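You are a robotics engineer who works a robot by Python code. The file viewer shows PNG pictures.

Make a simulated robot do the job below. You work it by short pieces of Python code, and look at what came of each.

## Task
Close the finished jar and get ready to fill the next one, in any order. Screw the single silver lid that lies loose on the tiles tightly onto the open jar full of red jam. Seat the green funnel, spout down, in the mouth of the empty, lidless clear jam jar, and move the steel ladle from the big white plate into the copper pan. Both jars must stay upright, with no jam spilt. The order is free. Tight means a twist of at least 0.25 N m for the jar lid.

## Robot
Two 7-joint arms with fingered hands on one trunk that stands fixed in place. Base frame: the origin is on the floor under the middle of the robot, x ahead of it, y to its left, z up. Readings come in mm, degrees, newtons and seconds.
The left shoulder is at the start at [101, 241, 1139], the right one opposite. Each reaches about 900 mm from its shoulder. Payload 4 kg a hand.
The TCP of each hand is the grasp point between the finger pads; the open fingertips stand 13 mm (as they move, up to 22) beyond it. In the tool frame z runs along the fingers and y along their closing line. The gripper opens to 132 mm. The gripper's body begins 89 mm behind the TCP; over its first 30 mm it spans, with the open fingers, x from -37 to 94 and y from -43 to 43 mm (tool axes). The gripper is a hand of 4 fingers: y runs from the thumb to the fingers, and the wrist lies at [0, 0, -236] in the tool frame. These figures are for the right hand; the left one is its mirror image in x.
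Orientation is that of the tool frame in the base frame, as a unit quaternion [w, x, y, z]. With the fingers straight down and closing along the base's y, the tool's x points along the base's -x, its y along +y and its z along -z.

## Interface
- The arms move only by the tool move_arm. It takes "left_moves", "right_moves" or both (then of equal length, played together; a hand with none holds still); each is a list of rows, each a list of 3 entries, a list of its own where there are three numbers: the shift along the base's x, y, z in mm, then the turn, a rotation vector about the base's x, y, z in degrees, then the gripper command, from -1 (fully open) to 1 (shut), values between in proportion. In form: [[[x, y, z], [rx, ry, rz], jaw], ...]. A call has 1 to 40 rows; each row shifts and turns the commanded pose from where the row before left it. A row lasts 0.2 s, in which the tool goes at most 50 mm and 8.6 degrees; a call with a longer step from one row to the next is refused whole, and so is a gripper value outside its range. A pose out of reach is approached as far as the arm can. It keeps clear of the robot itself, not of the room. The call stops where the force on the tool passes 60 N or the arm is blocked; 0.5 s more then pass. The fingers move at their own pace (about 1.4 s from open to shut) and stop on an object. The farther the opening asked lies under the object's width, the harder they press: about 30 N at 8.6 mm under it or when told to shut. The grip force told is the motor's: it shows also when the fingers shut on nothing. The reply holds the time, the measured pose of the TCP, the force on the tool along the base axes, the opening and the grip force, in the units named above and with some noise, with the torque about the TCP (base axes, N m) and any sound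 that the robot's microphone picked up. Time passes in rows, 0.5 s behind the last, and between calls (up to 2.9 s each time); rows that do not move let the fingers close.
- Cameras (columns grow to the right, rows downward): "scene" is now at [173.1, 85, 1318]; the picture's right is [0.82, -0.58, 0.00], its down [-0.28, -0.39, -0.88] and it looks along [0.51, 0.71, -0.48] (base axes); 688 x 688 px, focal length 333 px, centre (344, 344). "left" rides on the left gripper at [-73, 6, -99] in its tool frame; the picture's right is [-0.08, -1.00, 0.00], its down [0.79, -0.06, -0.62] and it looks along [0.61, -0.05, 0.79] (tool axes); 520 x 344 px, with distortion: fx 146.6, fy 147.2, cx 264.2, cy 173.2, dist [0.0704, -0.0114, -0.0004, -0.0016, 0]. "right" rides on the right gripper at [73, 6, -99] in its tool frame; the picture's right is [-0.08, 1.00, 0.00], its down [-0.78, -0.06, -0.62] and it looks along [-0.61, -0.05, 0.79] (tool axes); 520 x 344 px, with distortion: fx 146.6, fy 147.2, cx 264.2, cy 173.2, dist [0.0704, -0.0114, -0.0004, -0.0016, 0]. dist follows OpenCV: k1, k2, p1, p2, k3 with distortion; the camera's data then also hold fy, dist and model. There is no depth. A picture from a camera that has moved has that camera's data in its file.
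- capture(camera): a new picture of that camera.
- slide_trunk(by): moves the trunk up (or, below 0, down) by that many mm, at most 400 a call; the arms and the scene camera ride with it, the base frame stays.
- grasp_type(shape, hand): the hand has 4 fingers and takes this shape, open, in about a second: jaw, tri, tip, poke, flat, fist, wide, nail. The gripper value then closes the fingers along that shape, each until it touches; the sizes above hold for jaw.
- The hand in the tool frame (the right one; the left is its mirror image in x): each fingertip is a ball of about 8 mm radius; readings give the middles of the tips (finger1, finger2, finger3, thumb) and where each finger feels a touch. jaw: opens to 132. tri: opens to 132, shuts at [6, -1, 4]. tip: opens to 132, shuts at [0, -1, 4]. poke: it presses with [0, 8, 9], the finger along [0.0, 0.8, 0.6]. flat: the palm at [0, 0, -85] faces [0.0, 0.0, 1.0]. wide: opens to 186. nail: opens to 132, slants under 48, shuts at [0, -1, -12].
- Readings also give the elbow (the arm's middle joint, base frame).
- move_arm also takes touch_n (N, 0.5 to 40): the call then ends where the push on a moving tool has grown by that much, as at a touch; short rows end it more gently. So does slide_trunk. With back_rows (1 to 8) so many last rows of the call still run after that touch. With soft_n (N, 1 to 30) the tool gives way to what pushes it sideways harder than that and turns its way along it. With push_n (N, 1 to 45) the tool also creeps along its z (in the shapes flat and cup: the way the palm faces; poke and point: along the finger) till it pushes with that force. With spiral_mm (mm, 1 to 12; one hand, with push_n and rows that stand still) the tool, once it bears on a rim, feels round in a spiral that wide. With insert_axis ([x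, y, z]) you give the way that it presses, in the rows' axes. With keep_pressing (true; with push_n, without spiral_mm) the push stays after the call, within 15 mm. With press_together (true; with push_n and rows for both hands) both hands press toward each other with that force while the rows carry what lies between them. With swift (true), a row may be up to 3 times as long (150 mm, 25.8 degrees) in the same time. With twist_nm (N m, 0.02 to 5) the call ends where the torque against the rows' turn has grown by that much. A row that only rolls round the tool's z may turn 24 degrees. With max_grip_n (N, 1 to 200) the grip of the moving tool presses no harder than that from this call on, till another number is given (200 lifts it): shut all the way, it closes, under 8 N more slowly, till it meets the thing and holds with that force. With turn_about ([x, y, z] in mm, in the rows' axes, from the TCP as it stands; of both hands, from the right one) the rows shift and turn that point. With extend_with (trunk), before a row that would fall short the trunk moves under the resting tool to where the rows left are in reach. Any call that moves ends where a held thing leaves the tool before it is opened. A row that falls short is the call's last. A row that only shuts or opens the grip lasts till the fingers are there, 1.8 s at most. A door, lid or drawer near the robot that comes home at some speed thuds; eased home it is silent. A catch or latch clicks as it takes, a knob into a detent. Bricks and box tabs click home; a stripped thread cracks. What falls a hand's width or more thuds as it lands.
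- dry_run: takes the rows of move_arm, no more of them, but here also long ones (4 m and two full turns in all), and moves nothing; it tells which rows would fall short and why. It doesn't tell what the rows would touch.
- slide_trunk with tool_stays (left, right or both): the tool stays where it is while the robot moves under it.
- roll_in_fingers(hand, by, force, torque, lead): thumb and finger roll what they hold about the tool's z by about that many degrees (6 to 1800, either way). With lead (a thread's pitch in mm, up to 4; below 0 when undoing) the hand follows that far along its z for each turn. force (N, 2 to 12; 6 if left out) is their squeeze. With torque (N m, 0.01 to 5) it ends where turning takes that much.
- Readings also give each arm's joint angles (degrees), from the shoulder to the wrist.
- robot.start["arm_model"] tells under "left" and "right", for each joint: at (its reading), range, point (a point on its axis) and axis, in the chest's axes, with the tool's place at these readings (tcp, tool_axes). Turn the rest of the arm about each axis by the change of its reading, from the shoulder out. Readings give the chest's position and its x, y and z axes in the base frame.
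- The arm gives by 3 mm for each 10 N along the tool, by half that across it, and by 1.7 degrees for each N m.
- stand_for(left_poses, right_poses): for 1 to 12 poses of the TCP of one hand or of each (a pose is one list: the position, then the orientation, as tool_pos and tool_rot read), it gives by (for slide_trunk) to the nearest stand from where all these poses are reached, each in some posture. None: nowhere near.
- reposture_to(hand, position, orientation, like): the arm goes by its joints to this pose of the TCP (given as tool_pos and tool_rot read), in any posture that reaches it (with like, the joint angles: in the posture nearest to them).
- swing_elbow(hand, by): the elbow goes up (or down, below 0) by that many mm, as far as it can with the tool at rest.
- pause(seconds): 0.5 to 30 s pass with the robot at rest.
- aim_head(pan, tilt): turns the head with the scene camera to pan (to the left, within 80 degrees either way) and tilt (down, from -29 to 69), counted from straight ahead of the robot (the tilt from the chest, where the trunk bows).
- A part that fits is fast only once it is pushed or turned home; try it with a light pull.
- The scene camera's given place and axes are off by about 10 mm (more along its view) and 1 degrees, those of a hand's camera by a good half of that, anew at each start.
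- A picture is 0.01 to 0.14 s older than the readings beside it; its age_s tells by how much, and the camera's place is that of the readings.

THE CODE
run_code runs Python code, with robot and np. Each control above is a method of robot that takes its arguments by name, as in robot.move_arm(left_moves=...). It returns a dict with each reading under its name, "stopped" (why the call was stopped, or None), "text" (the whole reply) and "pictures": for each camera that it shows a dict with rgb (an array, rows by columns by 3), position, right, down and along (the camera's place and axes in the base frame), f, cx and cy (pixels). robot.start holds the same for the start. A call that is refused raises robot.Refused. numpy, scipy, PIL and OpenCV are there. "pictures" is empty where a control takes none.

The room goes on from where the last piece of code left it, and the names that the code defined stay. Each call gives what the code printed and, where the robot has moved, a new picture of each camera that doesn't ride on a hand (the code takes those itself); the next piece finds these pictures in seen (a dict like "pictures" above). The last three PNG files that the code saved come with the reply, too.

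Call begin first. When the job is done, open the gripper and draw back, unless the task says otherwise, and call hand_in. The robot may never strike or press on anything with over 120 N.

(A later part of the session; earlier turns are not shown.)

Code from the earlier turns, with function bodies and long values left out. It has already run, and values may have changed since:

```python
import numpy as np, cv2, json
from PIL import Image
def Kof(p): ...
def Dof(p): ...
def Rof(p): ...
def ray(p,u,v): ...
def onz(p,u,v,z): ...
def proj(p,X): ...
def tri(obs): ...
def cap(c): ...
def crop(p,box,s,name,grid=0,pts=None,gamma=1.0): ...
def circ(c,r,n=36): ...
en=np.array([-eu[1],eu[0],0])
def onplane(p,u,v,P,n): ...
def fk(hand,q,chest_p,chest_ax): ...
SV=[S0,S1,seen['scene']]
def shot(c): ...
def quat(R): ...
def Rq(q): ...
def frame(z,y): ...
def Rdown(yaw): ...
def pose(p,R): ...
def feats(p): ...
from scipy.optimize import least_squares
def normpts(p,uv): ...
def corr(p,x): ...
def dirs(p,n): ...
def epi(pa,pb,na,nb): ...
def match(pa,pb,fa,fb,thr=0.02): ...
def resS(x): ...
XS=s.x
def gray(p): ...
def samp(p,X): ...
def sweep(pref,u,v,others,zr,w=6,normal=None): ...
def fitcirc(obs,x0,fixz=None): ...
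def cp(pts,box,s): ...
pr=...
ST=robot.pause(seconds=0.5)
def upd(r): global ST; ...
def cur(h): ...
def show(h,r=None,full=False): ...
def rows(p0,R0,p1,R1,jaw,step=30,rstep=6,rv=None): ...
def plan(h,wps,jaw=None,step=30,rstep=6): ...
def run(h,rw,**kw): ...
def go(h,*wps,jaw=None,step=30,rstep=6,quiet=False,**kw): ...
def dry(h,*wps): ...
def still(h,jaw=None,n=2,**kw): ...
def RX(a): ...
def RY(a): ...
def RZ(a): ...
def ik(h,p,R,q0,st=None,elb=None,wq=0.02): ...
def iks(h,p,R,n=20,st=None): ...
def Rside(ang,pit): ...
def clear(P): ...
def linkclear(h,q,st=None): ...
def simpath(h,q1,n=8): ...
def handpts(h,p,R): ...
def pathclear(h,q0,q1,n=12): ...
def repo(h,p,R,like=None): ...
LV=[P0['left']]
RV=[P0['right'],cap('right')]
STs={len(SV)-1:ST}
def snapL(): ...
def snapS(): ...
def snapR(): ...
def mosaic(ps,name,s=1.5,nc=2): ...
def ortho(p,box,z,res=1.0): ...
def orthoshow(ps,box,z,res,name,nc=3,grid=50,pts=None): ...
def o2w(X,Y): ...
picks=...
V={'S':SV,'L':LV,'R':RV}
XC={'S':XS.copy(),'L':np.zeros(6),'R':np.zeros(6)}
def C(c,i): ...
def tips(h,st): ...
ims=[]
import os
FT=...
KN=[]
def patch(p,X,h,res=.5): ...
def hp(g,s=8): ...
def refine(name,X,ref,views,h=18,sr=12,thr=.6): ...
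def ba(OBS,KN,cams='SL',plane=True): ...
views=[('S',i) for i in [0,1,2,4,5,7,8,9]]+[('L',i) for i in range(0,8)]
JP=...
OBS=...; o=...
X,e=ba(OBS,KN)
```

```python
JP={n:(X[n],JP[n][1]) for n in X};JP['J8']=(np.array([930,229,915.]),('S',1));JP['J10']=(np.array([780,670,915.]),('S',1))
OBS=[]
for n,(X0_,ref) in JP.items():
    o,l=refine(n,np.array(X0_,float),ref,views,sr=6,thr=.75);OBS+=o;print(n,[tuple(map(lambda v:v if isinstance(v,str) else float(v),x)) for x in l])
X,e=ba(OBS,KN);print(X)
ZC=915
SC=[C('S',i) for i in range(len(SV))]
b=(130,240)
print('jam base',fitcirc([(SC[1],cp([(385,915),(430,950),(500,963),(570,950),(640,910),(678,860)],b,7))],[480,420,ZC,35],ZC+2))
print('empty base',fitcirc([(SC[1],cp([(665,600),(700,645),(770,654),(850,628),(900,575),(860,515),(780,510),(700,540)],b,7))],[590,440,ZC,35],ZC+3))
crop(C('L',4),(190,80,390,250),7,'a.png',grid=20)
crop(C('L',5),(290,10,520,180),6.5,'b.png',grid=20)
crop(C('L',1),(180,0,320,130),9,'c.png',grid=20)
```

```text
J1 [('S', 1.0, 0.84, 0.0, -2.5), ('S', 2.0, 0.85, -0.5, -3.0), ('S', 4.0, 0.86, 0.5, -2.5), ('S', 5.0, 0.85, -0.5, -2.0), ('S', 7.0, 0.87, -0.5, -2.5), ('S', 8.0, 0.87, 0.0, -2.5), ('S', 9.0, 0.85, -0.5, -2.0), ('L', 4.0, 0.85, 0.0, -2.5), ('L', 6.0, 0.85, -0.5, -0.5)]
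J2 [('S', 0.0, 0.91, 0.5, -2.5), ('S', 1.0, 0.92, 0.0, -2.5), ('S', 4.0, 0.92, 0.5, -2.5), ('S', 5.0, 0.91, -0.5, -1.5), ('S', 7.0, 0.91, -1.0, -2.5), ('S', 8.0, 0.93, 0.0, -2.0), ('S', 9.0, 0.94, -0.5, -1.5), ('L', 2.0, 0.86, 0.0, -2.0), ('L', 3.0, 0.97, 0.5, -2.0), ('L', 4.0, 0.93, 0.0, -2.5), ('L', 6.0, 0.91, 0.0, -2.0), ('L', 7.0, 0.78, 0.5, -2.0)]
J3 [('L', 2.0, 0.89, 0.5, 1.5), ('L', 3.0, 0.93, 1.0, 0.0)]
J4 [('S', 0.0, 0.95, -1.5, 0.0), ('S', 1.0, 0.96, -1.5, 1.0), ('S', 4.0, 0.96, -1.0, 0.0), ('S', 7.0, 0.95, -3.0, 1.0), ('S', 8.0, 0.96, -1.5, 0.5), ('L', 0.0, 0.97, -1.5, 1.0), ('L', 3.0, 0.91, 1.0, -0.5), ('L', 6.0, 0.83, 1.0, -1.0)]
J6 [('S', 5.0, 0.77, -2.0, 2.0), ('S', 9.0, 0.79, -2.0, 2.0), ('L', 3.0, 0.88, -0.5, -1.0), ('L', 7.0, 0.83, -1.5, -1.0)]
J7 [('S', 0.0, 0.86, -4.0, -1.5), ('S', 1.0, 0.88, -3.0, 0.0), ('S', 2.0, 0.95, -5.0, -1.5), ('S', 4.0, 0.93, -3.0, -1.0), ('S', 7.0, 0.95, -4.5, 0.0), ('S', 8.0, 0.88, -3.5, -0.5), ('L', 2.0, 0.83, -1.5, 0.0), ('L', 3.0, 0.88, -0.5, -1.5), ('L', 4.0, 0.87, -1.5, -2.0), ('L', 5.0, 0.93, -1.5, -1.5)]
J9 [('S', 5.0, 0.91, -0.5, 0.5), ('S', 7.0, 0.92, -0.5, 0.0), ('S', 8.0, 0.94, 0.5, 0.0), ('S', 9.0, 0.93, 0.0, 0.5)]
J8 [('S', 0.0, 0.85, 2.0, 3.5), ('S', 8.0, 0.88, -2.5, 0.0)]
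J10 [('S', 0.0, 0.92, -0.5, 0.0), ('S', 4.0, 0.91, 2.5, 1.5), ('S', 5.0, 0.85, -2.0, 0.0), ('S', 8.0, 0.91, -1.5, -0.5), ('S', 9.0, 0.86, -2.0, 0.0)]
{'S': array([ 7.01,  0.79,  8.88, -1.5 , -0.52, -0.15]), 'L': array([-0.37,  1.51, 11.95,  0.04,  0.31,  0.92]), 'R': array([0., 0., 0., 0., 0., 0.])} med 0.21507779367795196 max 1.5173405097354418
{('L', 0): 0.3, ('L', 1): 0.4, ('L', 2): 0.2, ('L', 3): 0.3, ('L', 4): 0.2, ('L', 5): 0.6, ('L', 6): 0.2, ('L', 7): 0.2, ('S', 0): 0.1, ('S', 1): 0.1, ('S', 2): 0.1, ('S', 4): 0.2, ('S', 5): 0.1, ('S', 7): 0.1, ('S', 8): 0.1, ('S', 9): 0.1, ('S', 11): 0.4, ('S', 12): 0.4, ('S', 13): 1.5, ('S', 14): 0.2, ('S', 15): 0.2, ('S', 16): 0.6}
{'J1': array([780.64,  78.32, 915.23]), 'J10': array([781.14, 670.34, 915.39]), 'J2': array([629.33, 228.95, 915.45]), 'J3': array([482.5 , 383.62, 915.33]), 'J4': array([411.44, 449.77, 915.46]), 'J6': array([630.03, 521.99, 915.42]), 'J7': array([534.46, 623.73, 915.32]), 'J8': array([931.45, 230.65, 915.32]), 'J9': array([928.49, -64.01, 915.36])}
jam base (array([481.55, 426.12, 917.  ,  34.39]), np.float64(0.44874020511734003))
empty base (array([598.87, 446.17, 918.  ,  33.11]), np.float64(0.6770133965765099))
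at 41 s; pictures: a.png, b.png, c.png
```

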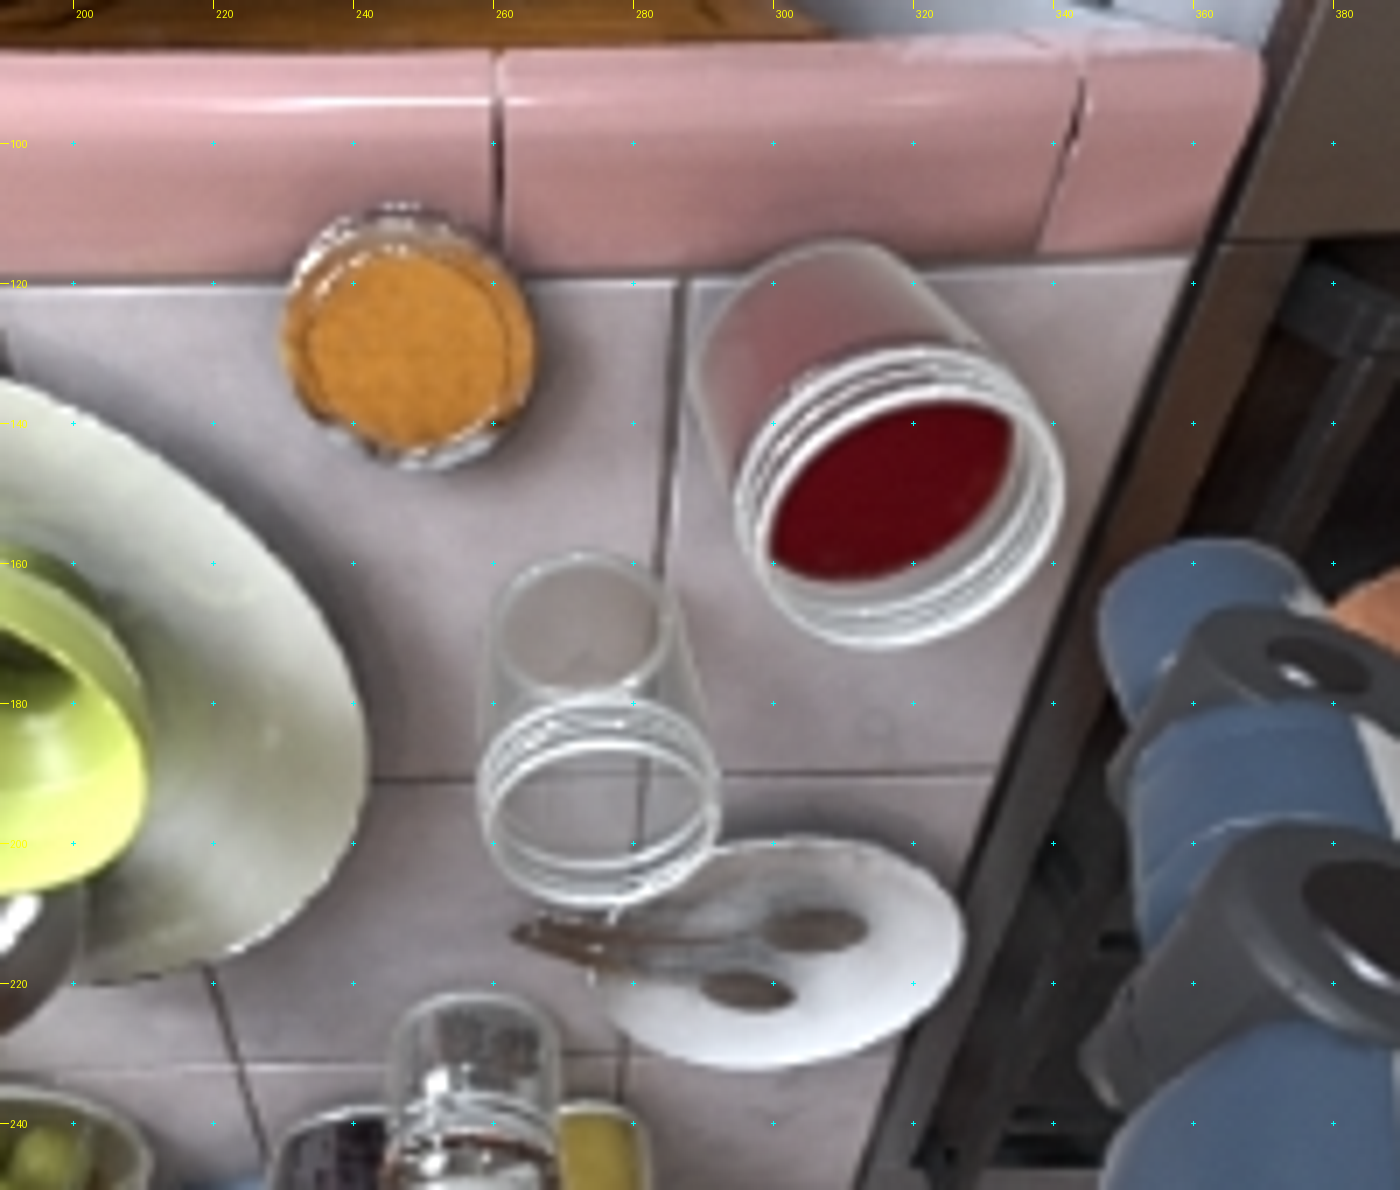

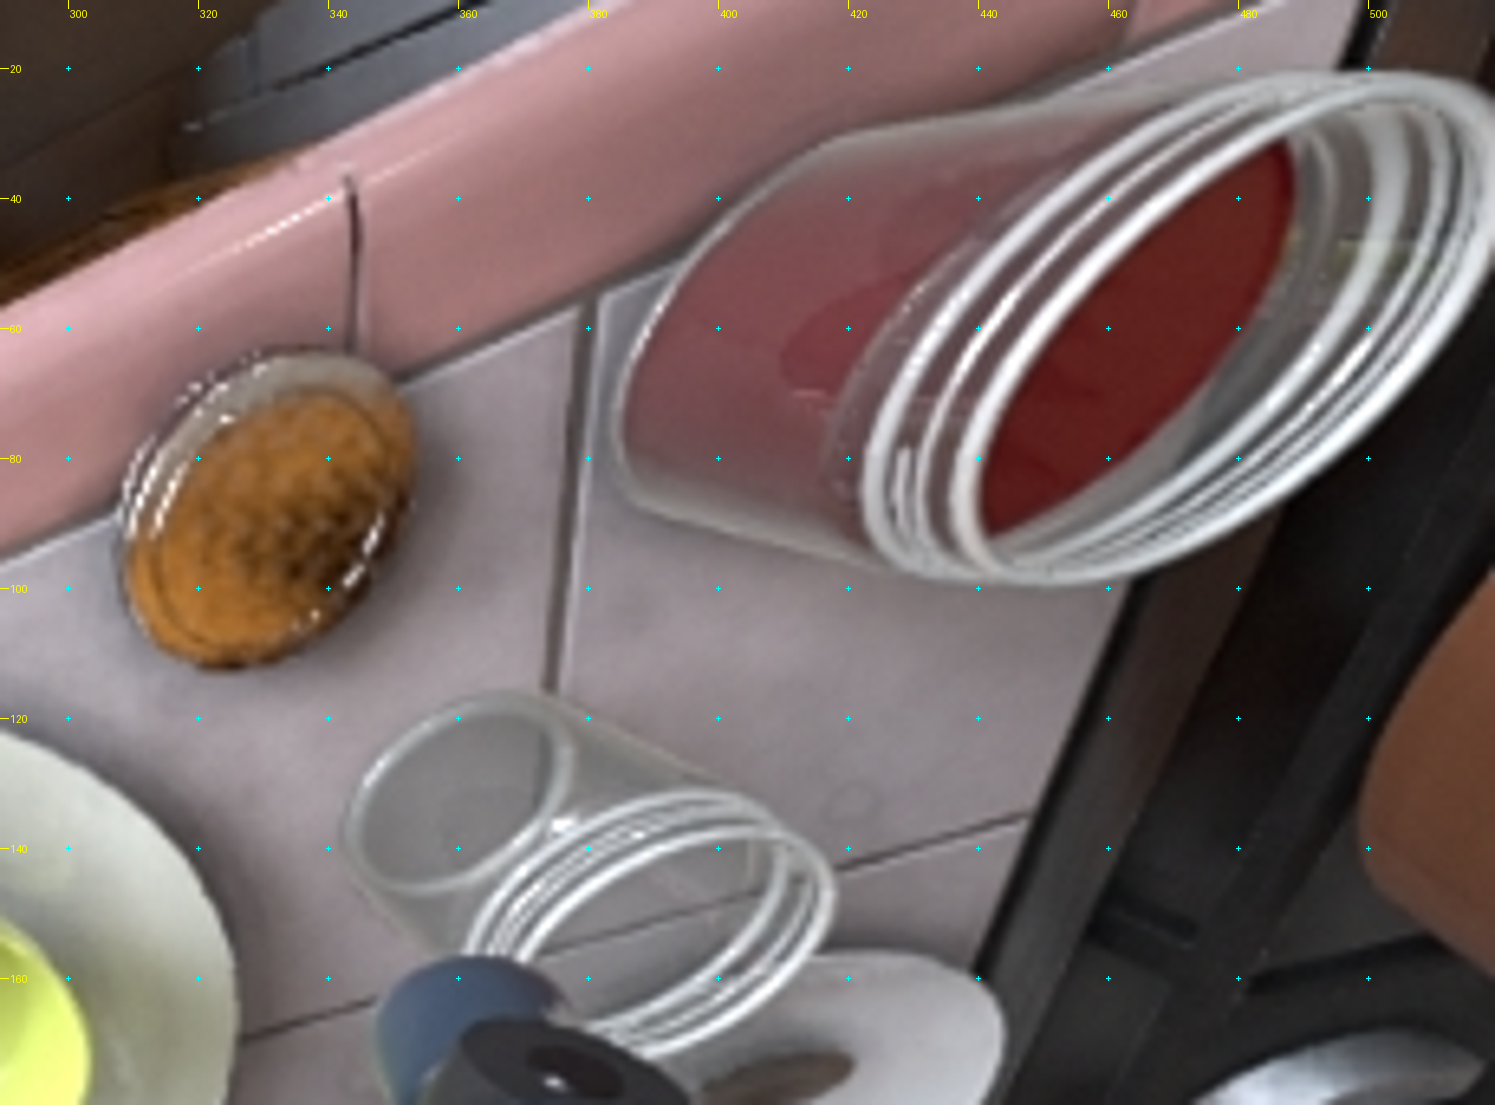

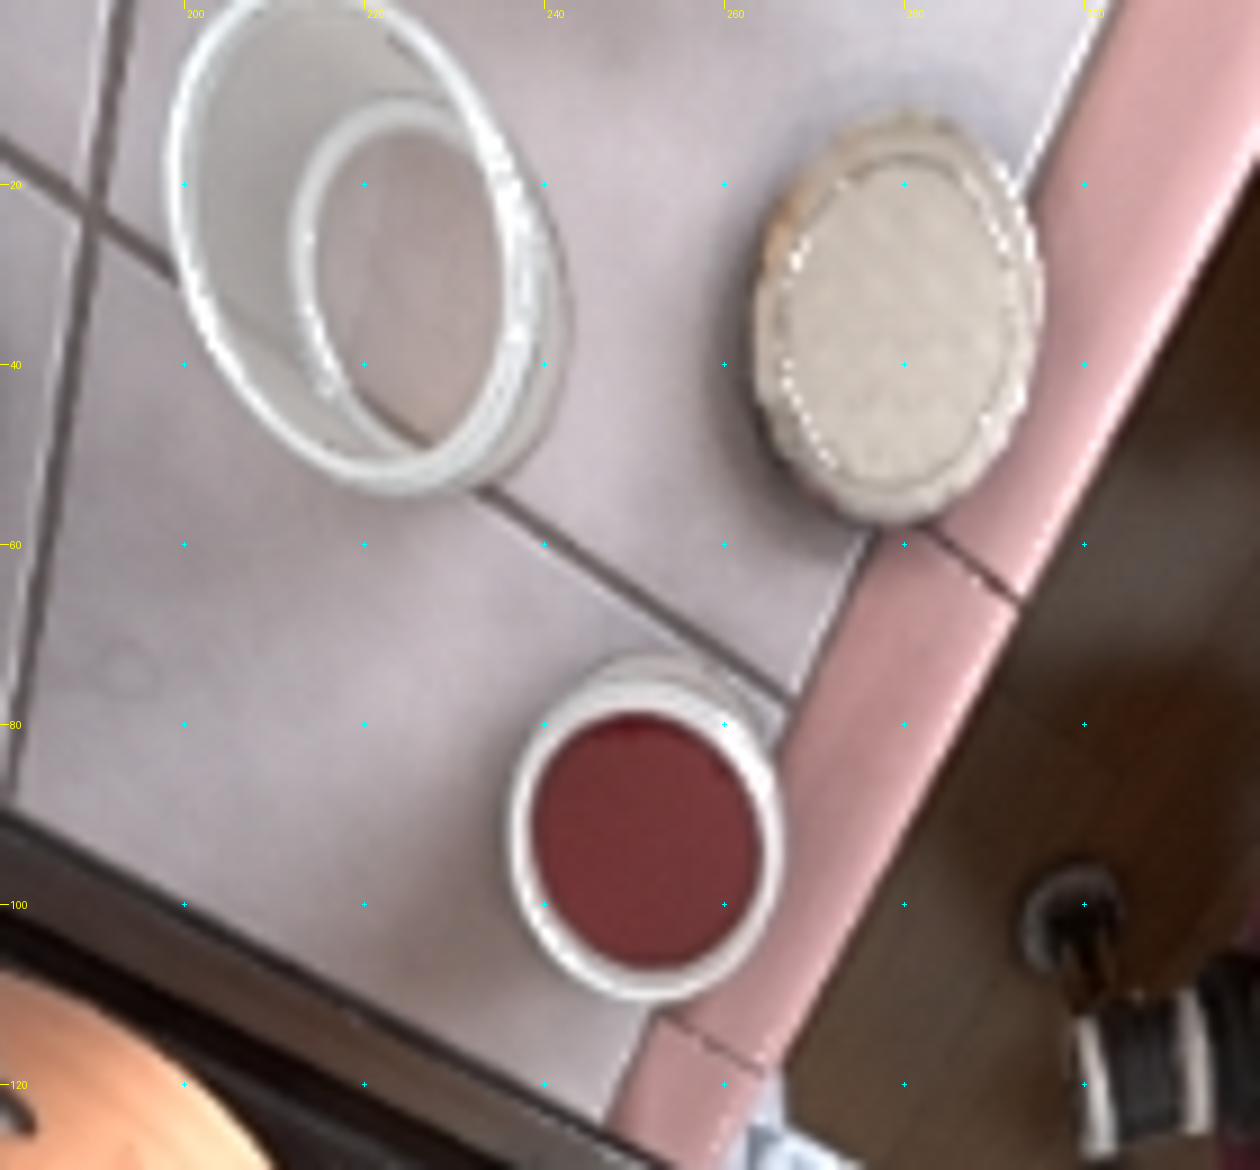

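```python
L=lambda i:C('L',i)
b4=((190,80),7);b5=((290,10),6.5);b1=((180,0),9);bs=((130,240),7)
jam=fitcirc([(L(4),cp([(762,545),(790,470),(860,412),(935,392),(1010,410),(1055,480),(1035,555),(965,618),(885,640),(810,622)],*b4)),
 (L(5),cp([(965,500),(1000,385),(1100,250),(1240,135),(1380,85),(1470,105),(1475,225),(1380,370),(1250,495),(1100,570),(1010,570)],*b5)),
 (L(1),cp([(520,830),(545,915),(650,987),(745,935),(772,840)],*b1)),
 (SC[1],cp([(258,557),(305,490),(382,454),(460,443),(545,460),(581,502),(540,566),(438,610),(350,622),(280,600)],*bs))],[481,426,1012,33]);print('jam',jam)
emp=fitcirc([(L(4),cp([(488,825),(520,770),(605,740),(680,762),(713,820),(680,875),(600,903),(520,880)],*b4)),
 (L(5),cp([(525,950),(600,875),(720,832),(800,845),(828,900),(770,990),(660,1050)],*b5)),
 (L(1),cp([(178,180),(205,315),(290,435),(400,478),(480,430),(518,300),(500,160),(430,45)],*b1)),
 (SC[1],cp([(572,290),(614,240),(720,207),(806,217),(841,251),(797,301),(700,332),(622,330)],*bs))],[599,446,1012,33]);print('empty',emp)
lid=fitcirc([(L(4),cp([(283,335),(535,345),(500,430),(420,470),(330,435)],*b4)),(L(5),cp([(130,560),(160,640),(230,670),(320,635),(390,545),(415,450)],*b5)),
 (L(1),cp([(755,320),(790,180),(900,112),(1000,165),(1043,300),(1000,450),(890,523),(790,455)],*b1)),(SC[1],cp([(888,760),(940,690),(1050,652),(1150,672),(1186,725)],*bs))],[556,333,930,35]);print('lid',lid)
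pan=fitcirc([(SC[8],pr[0][1]),(SC[3],pr[1][1])],[400,700,1130,160]);print('pan',pan)
print('pan handle',sweep(SC[8],224,264,[SC[0],SC[2],SC[7],SC[3],SC[1]],np.arange(1050,1290,1.),normal=en))
print(sweep(SC[8],412,80,[SC[0],SC[2],SC[7]],np.arange(1330,1500,1.),normal=en),sweep(SC[8],176,72,[SC[0],SC[2],SC[7],SC[3]],np.arange(1330,1500,1.),normal=en))
crop(L(7),(200,0,390,230),5.5,'a.png',grid=20)
crop(L(6),(130,0,350,230),5.5,'b.png',grid=20)
crop(L(3),(0,0,220,170),6,'c.png',grid=20)
```

```text
jam (array([ 480.22,  422.1 , 1015.27,   32.18]), np.float64(1.5794067488824521))
empty (array([ 596.62,  444.3 , 1015.55,   33.  ]), np.float64(0.7538550251639498))
lid (array([558.36, 331.98, 929.83,  35.84]), np.float64(1.4799470347065657))
pan (array([ 407.33,  694.57, 1130.63,  153.47]), np.float64(1.8093169929033572))
pan handle (array([ 571.52,  589.  , 1143.  ]), np.float64(0.8363070885798015), [1144.0, 1140.0, 1143.0, 1144.0, 1139.0])
(array([ 866.58,  384.49, 1429.  ]), np.float64(0.9485813508145521), [1429.0, 1429.0, 1429.0]) (array([ 591.84,  652.81, 1429.  ]), np.float64(0.8974667514378296), [1429.0, 1430.0, 1431.0, 1429.0])
at 41 s; pictures: a.png, b.png, c.png
```

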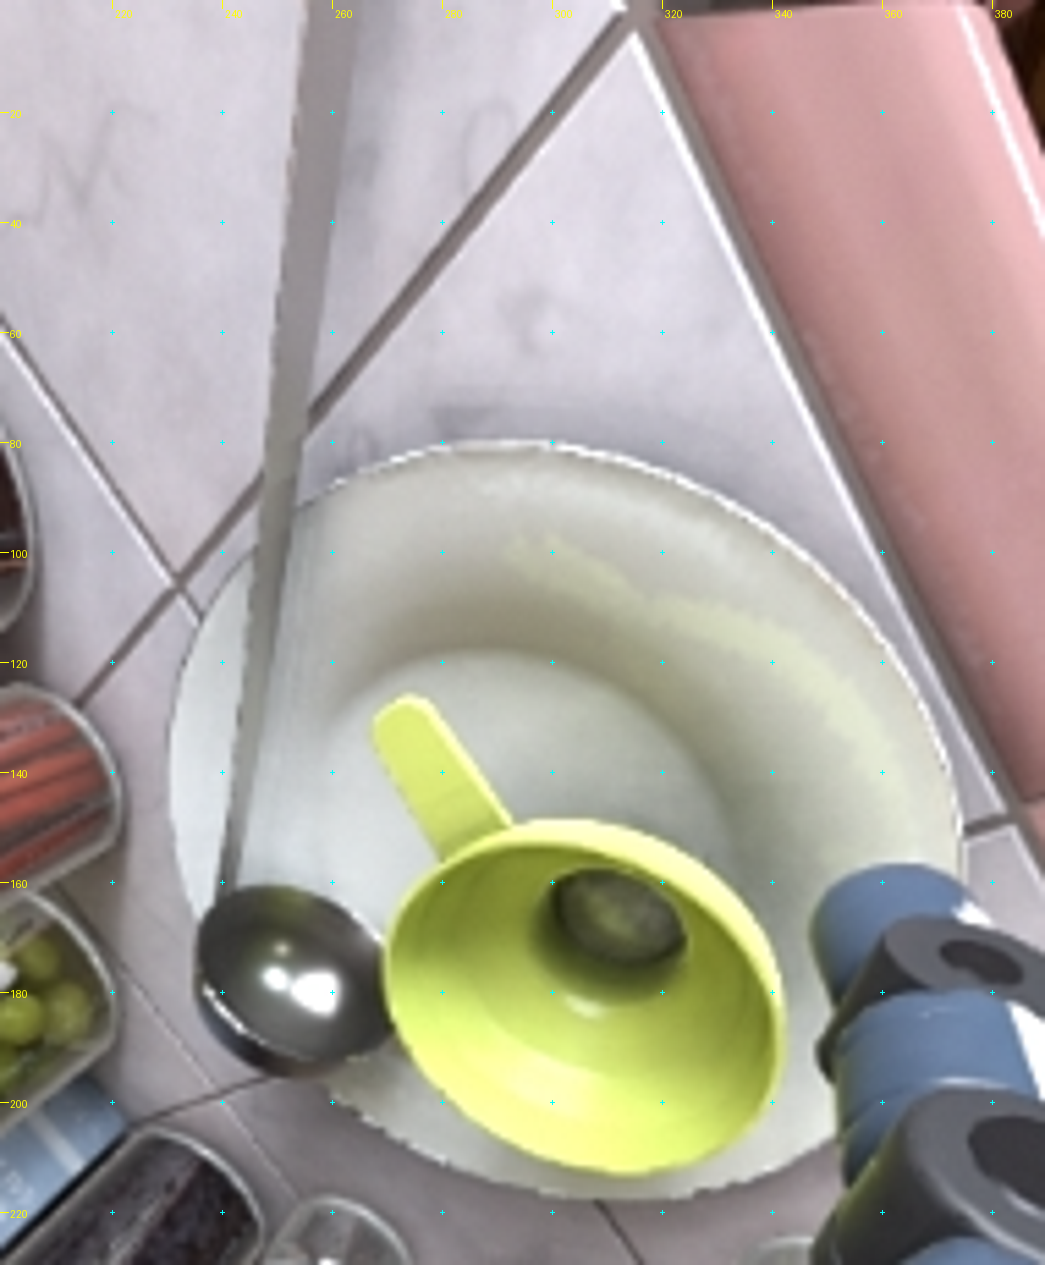

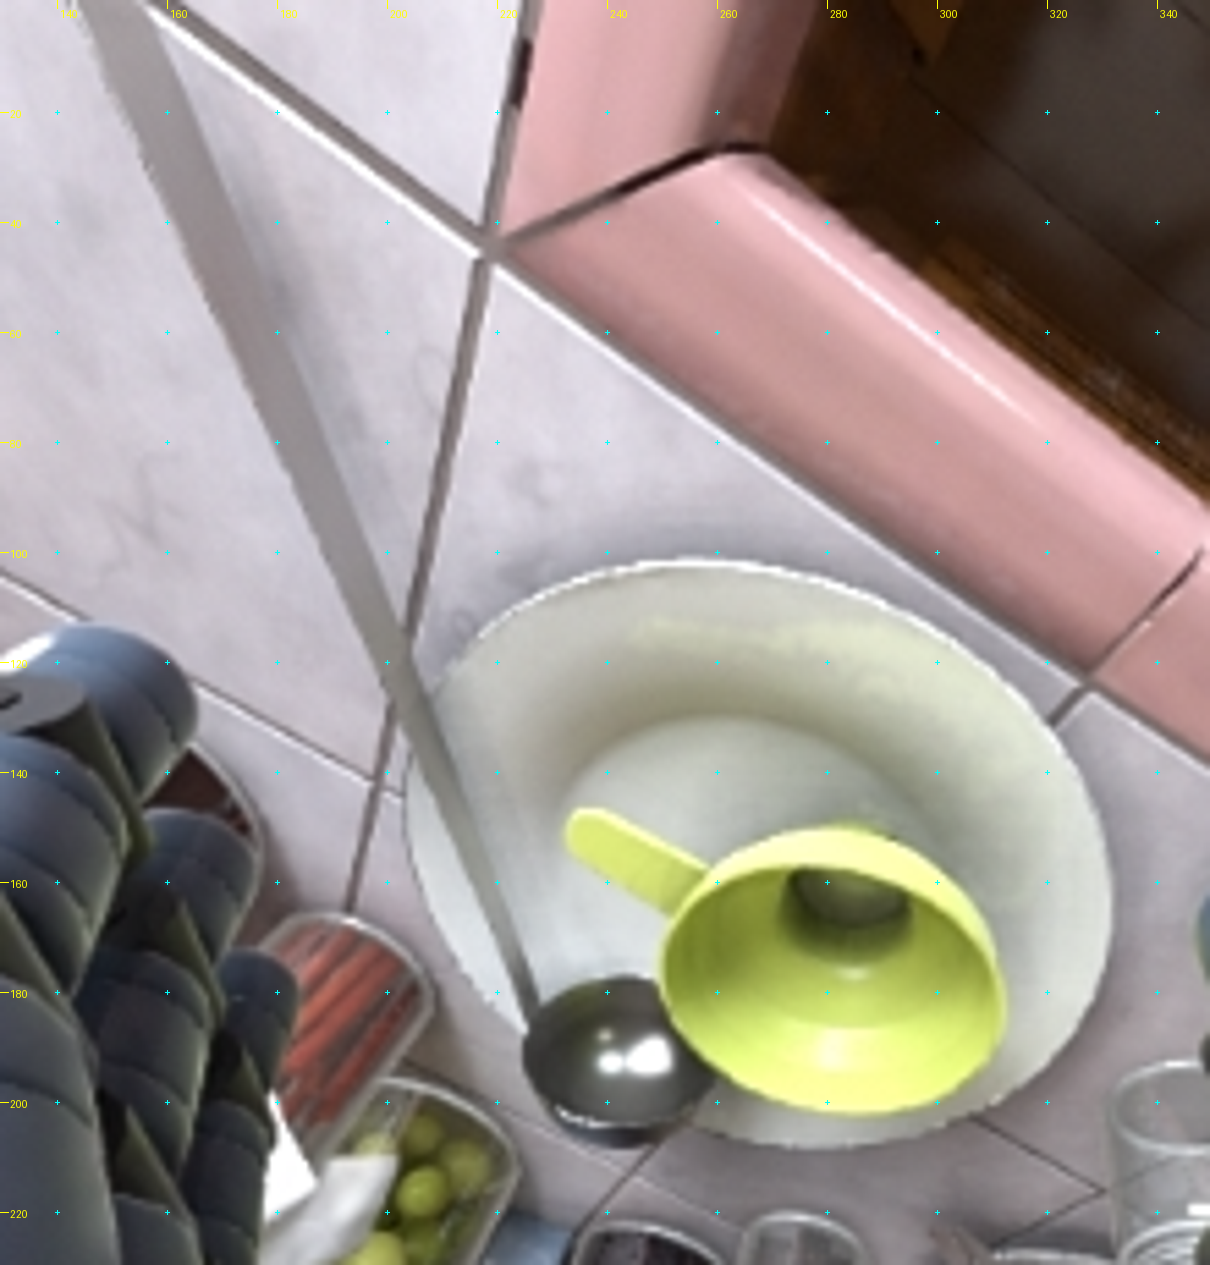

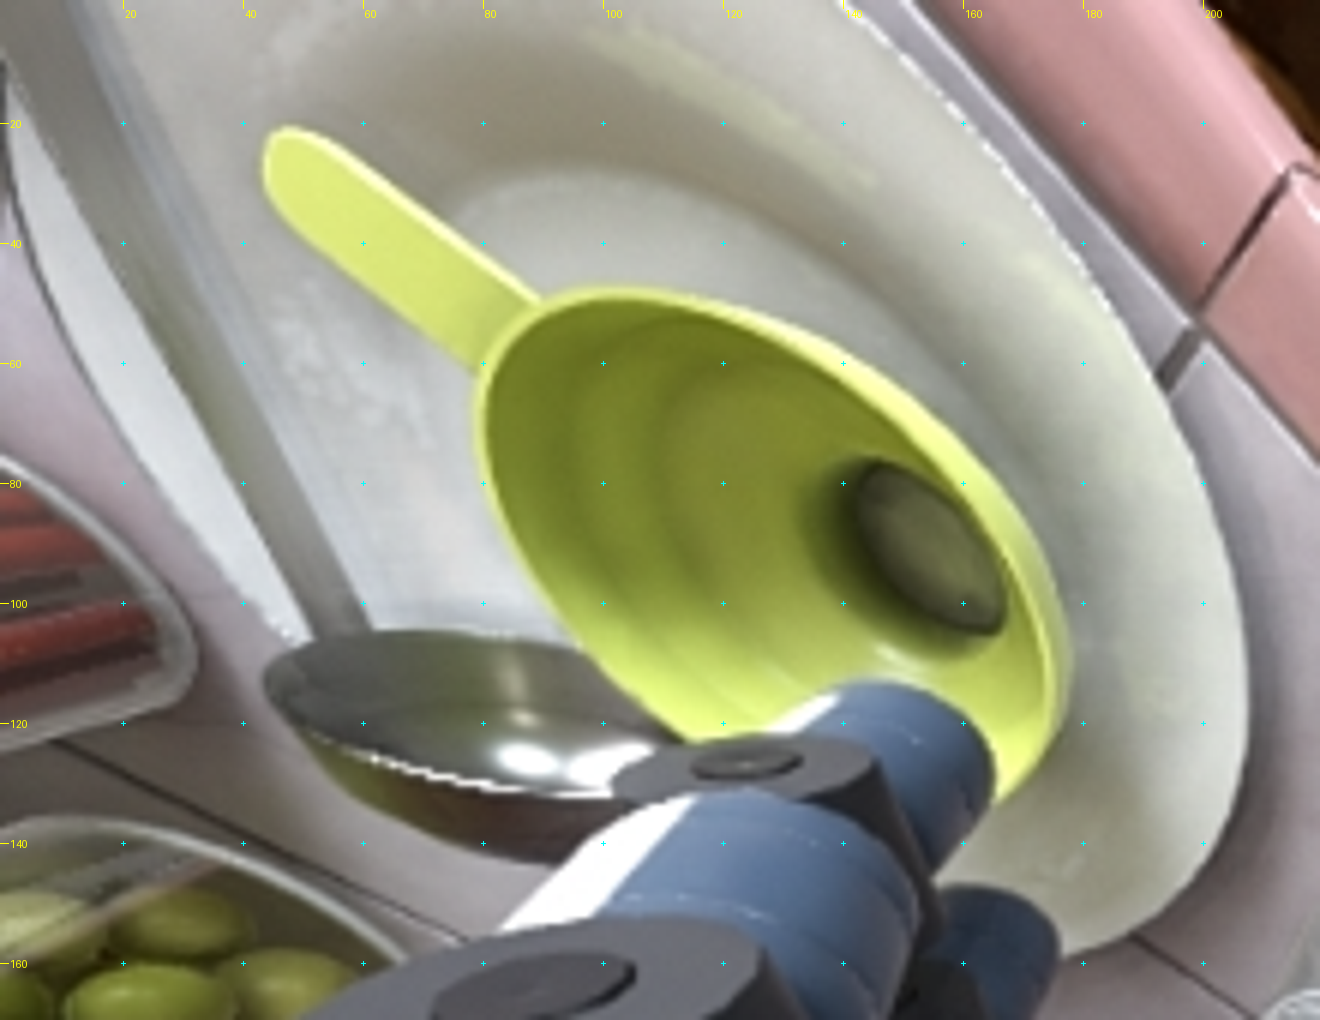

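```python
JAM=np.array([480.5,422.5,1015.3]);EMP=np.array([596.8,444.5,1015.3]);LID=np.array([558.3,332,930.]);PAN=np.array([407.3,694.6,1130.6]);PANR=153.5
def clear(P):
    dpan=np.hypot(max(0,np.hypot(P[0]-PAN[0],P[1]-PAN[1])-157),max(0,P[2]-1133))
    dph=np.linalg.norm(P-np.array([545,560,1138]))-45
    n=P[0]*.699+P[1]*.715;u=P[0]*.715-P[1]*.699
    dcab=np.sqrt(max(0,875-n)**2+max(0,1410-P[2])**2+max(0,-55-u)**2)
    return min(dpan,dph),dcab
for ang in [60,65,70,75,80,90]:
    Rr=Rside(ang,5);p=np.array([JAM[0],JAM[1],958])-Rr[:,2]*8
    print(ang,robot.stand_for(right_poses=[pose(p,Rr),pose(p-Rr[:,2]*90,Rr)])['text'],robot.stand_for(right_poses=[pose(p,Rr)])['text'],ik('right',p,Rr,[100,-13,73,89,-11,28,16])[:2])
for yaw in [0,-60,-120,-180]:
    print(yaw,robot.stand_for(left_poses=[pose((558,332,935),Rdown(yaw)),pose((480,422,1020),Rdown(yaw))])['text'])
for tilt in [15,30,45]:
    print(tilt,robot.stand_for(left_poses=[pose((850,150,950),RY(-tilt)@Rdown(-90))])['text'])
for tilt in [0,10,20]:
    print('fun',tilt,robot.stand_for(left_poses=[pose((735,305,995),RY(-tilt)@Rdown(-90))])['text'])
crop(SC[4],(190,330,360,460),8,'a.png',grid=20,pts=[circ(JAM,32.5),circ(LID,36),circ([*JAM[:2],915],35),np.array([X['J4']-en*t for t in range(0,70,10)])])
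```

```text
60 by: None by: None (array([ 91.56, -21.27,  72.07,  80.82, -16.13,  45.08,  16.63]), np.float64(0.004625235439835799))
65 by: None by: None (array([ 91.16, -18.97,  73.03,  80.51, -19.41,  37.75,  17.65]), np.float64(0.004561617358710279))
70 by: None by: None (array([ 89.84, -16.86,  74.91,  79.41, -23.13,  29.72,  18.07]), np.float64(0.006697478882581873))
75 by: None by: None (array([ 87.26, -15.01,  78.24,  77.51, -26.44,  20.72,  16.62]), np.float64(0.010938197963773193))
80 by: 0.0 by: 0.0 (array([ 83.89, -13.79,  82.8 ,  74.79, -26.95,  10.87,  11.56]), np.float64(0.015579124728514365))
90 by: -100.0 by: -100.0 (array([ 81.6 , -14.14,  87.83,  66.69, -19.3 ,  -7.88,  -0.91]), np.float64(0.020367262029850234))
0 by: 0.0
-60 by: 0.0
-120 by: 0.0
-180 by: 0.0
15 by: None
30 by: -100.0
45 by: -100.0
fun 0 by: -100.0
fun 10 by: -100.0
fun 20 by: -100.0
at 41 s; pictures: scene, a.png
```

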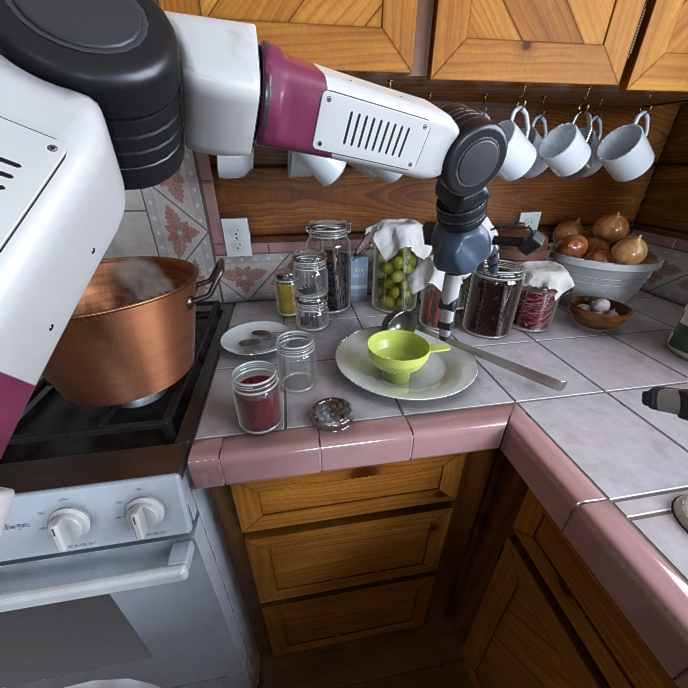

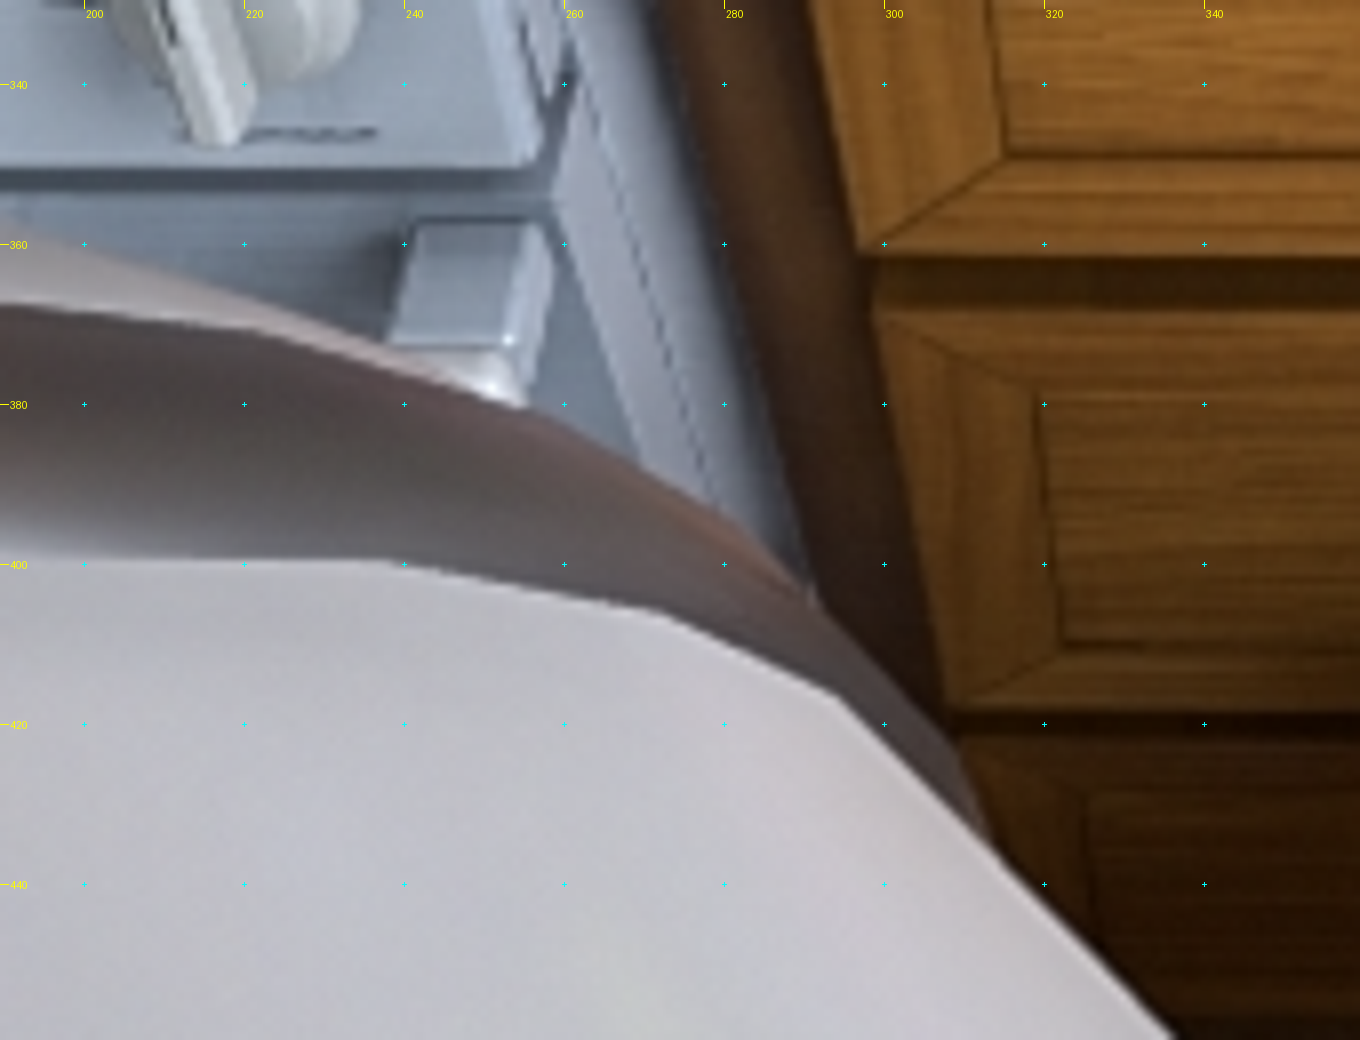

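```python
eu=X['J1']-X['J3'];eu[2]=0;eu/=np.linalg.norm(eu);en=np.array([-eu[1],eu[0],0]);print(eu,en,X['J3']@en)
def profile(p,pts):
    P0_=onz(p,*pts[0],915.3)
    for uv in pts:
        Q=onplane(p,*uv,P0_,eu);print(round(Q@en-X['J3']@en,1),round(Q[2],1),end=' | ')
    print()
profile(L(6),cp([(1100,675),(1130,637),(1165,595),(1195,568),(1202,548)],(130,0),5.5))
profile(L(3),cp([(1205,310),(1240,248),(1270,195),(1295,165),(1318,175)],(0,0),6))
profile(L(4),cp([(1040,252),(1058,190),(1075,125),(1083,75),(1080,50)],(190,80),7))
crop(SC[6],(0,330,200,520),6,'a.png',grid=20)
```

```text
[ 0.7  -0.72  0.  ] [0.72 0.7  0.  ] 613.2272962224426
-1.1 915.3 | -13.4 911.0 | -26.8 907.7 | -36.6 910.4 | -40.4 902.8 | 
-0.9 915.3 | -20.7 920.9 | -36.1 925.0 | -45.2 920.7 | -45.9 894.6 | 
-3.9 915.3 | -19.8 914.6 | -35.2 912.9 | -45.9 909.0 | -50.6 903.3 |
at 41 s; pictures: a.png
```

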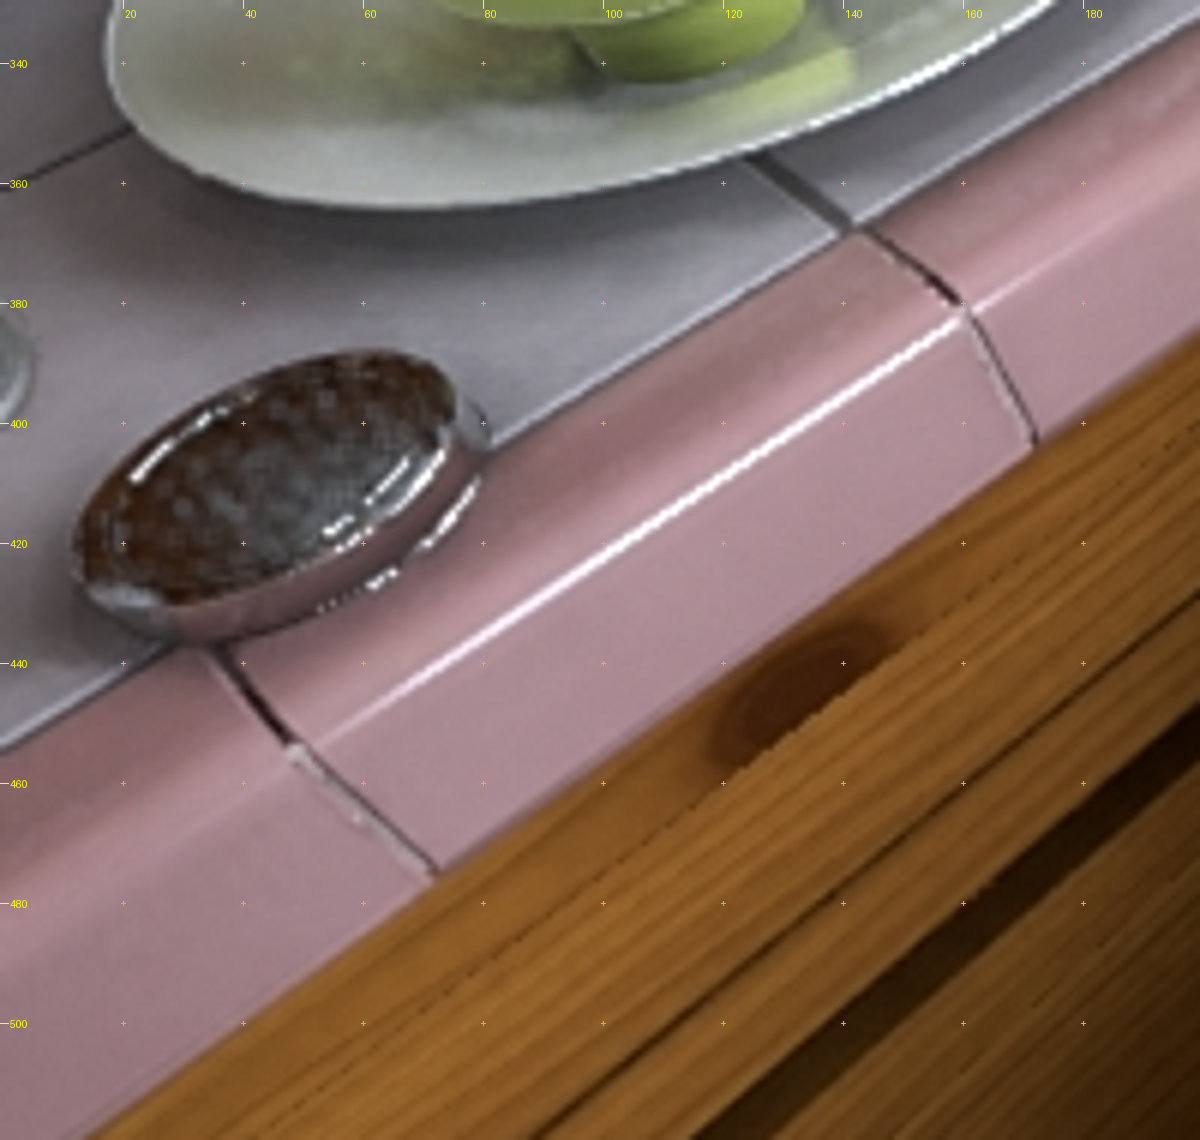

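```python
def jw(w): return float(np.clip(1-w/66.,-1,1))
r=go('left',((640,230,1130),Rdown(-130)),((558.3,332,1075),Rdown(-169)))
for w in [110,92,72,60,92]:
    still('left',jw(w),2);print(w,ST['left_grip_width'],ST['left_fingertips'])
p=snapL();snapS()
crop(L(len(LV)-1),(100,20,420,260),4.5,'a.png',grid=20,pts=[circ(LID,36),circ(JAM,32.5),circ(EMP,33),tips('left',ST)])
```

```text
left pos [557.3, 332.3, 1072.0] z [ 0.01 -0.   -1.  ] y [ 0.2  -0.98  0.01] F [-0.1, -0.1, 0.1] T [-0.01, 0.01, -0.01] w 131.8 gf 0.1 | stop: None
   q [149.0, 50.7, 53.3, 94.7, -62.6, -89.8, -44.0] elbow [278.9, 490.3, 1293.2]
   left joints allow a turn about the tool's z of [130.0, -280.0]
110 105.8 [[-22.6, 60.3, 6.5], [0.4, 60.2, 5.2], [23.0, 59.9, 5.6], [0.1, -59.5, 4.7]]
92 92.2 [[-22.5, 54.3, 5.1], [0.0, 53.8, 5.1], [23.4, 54.5, 6.1], [-0.4, -56.1, 3.9]]
72 71.3 [[-23.2, 43.5, 4.5], [-0.3, 45.0, 5.3], [23.3, 44.4, 5.4], [-0.3, -44.7, 4.6]]
60 58.9 [[-23.4, 36.7, 5.3], [-0.4, 36.7, 4.7], [22.7, 37.4, 5.1], [0.8, -38.8, 2.9]]
92 88.4 [[-23.3, 52.8, 5.6], [-0.2, 53.8, 5.3], [23.3, 53.8, 5.6], [0.0, -55.2, 3.3]]
at 53 s; pictures: scene, a.png
```

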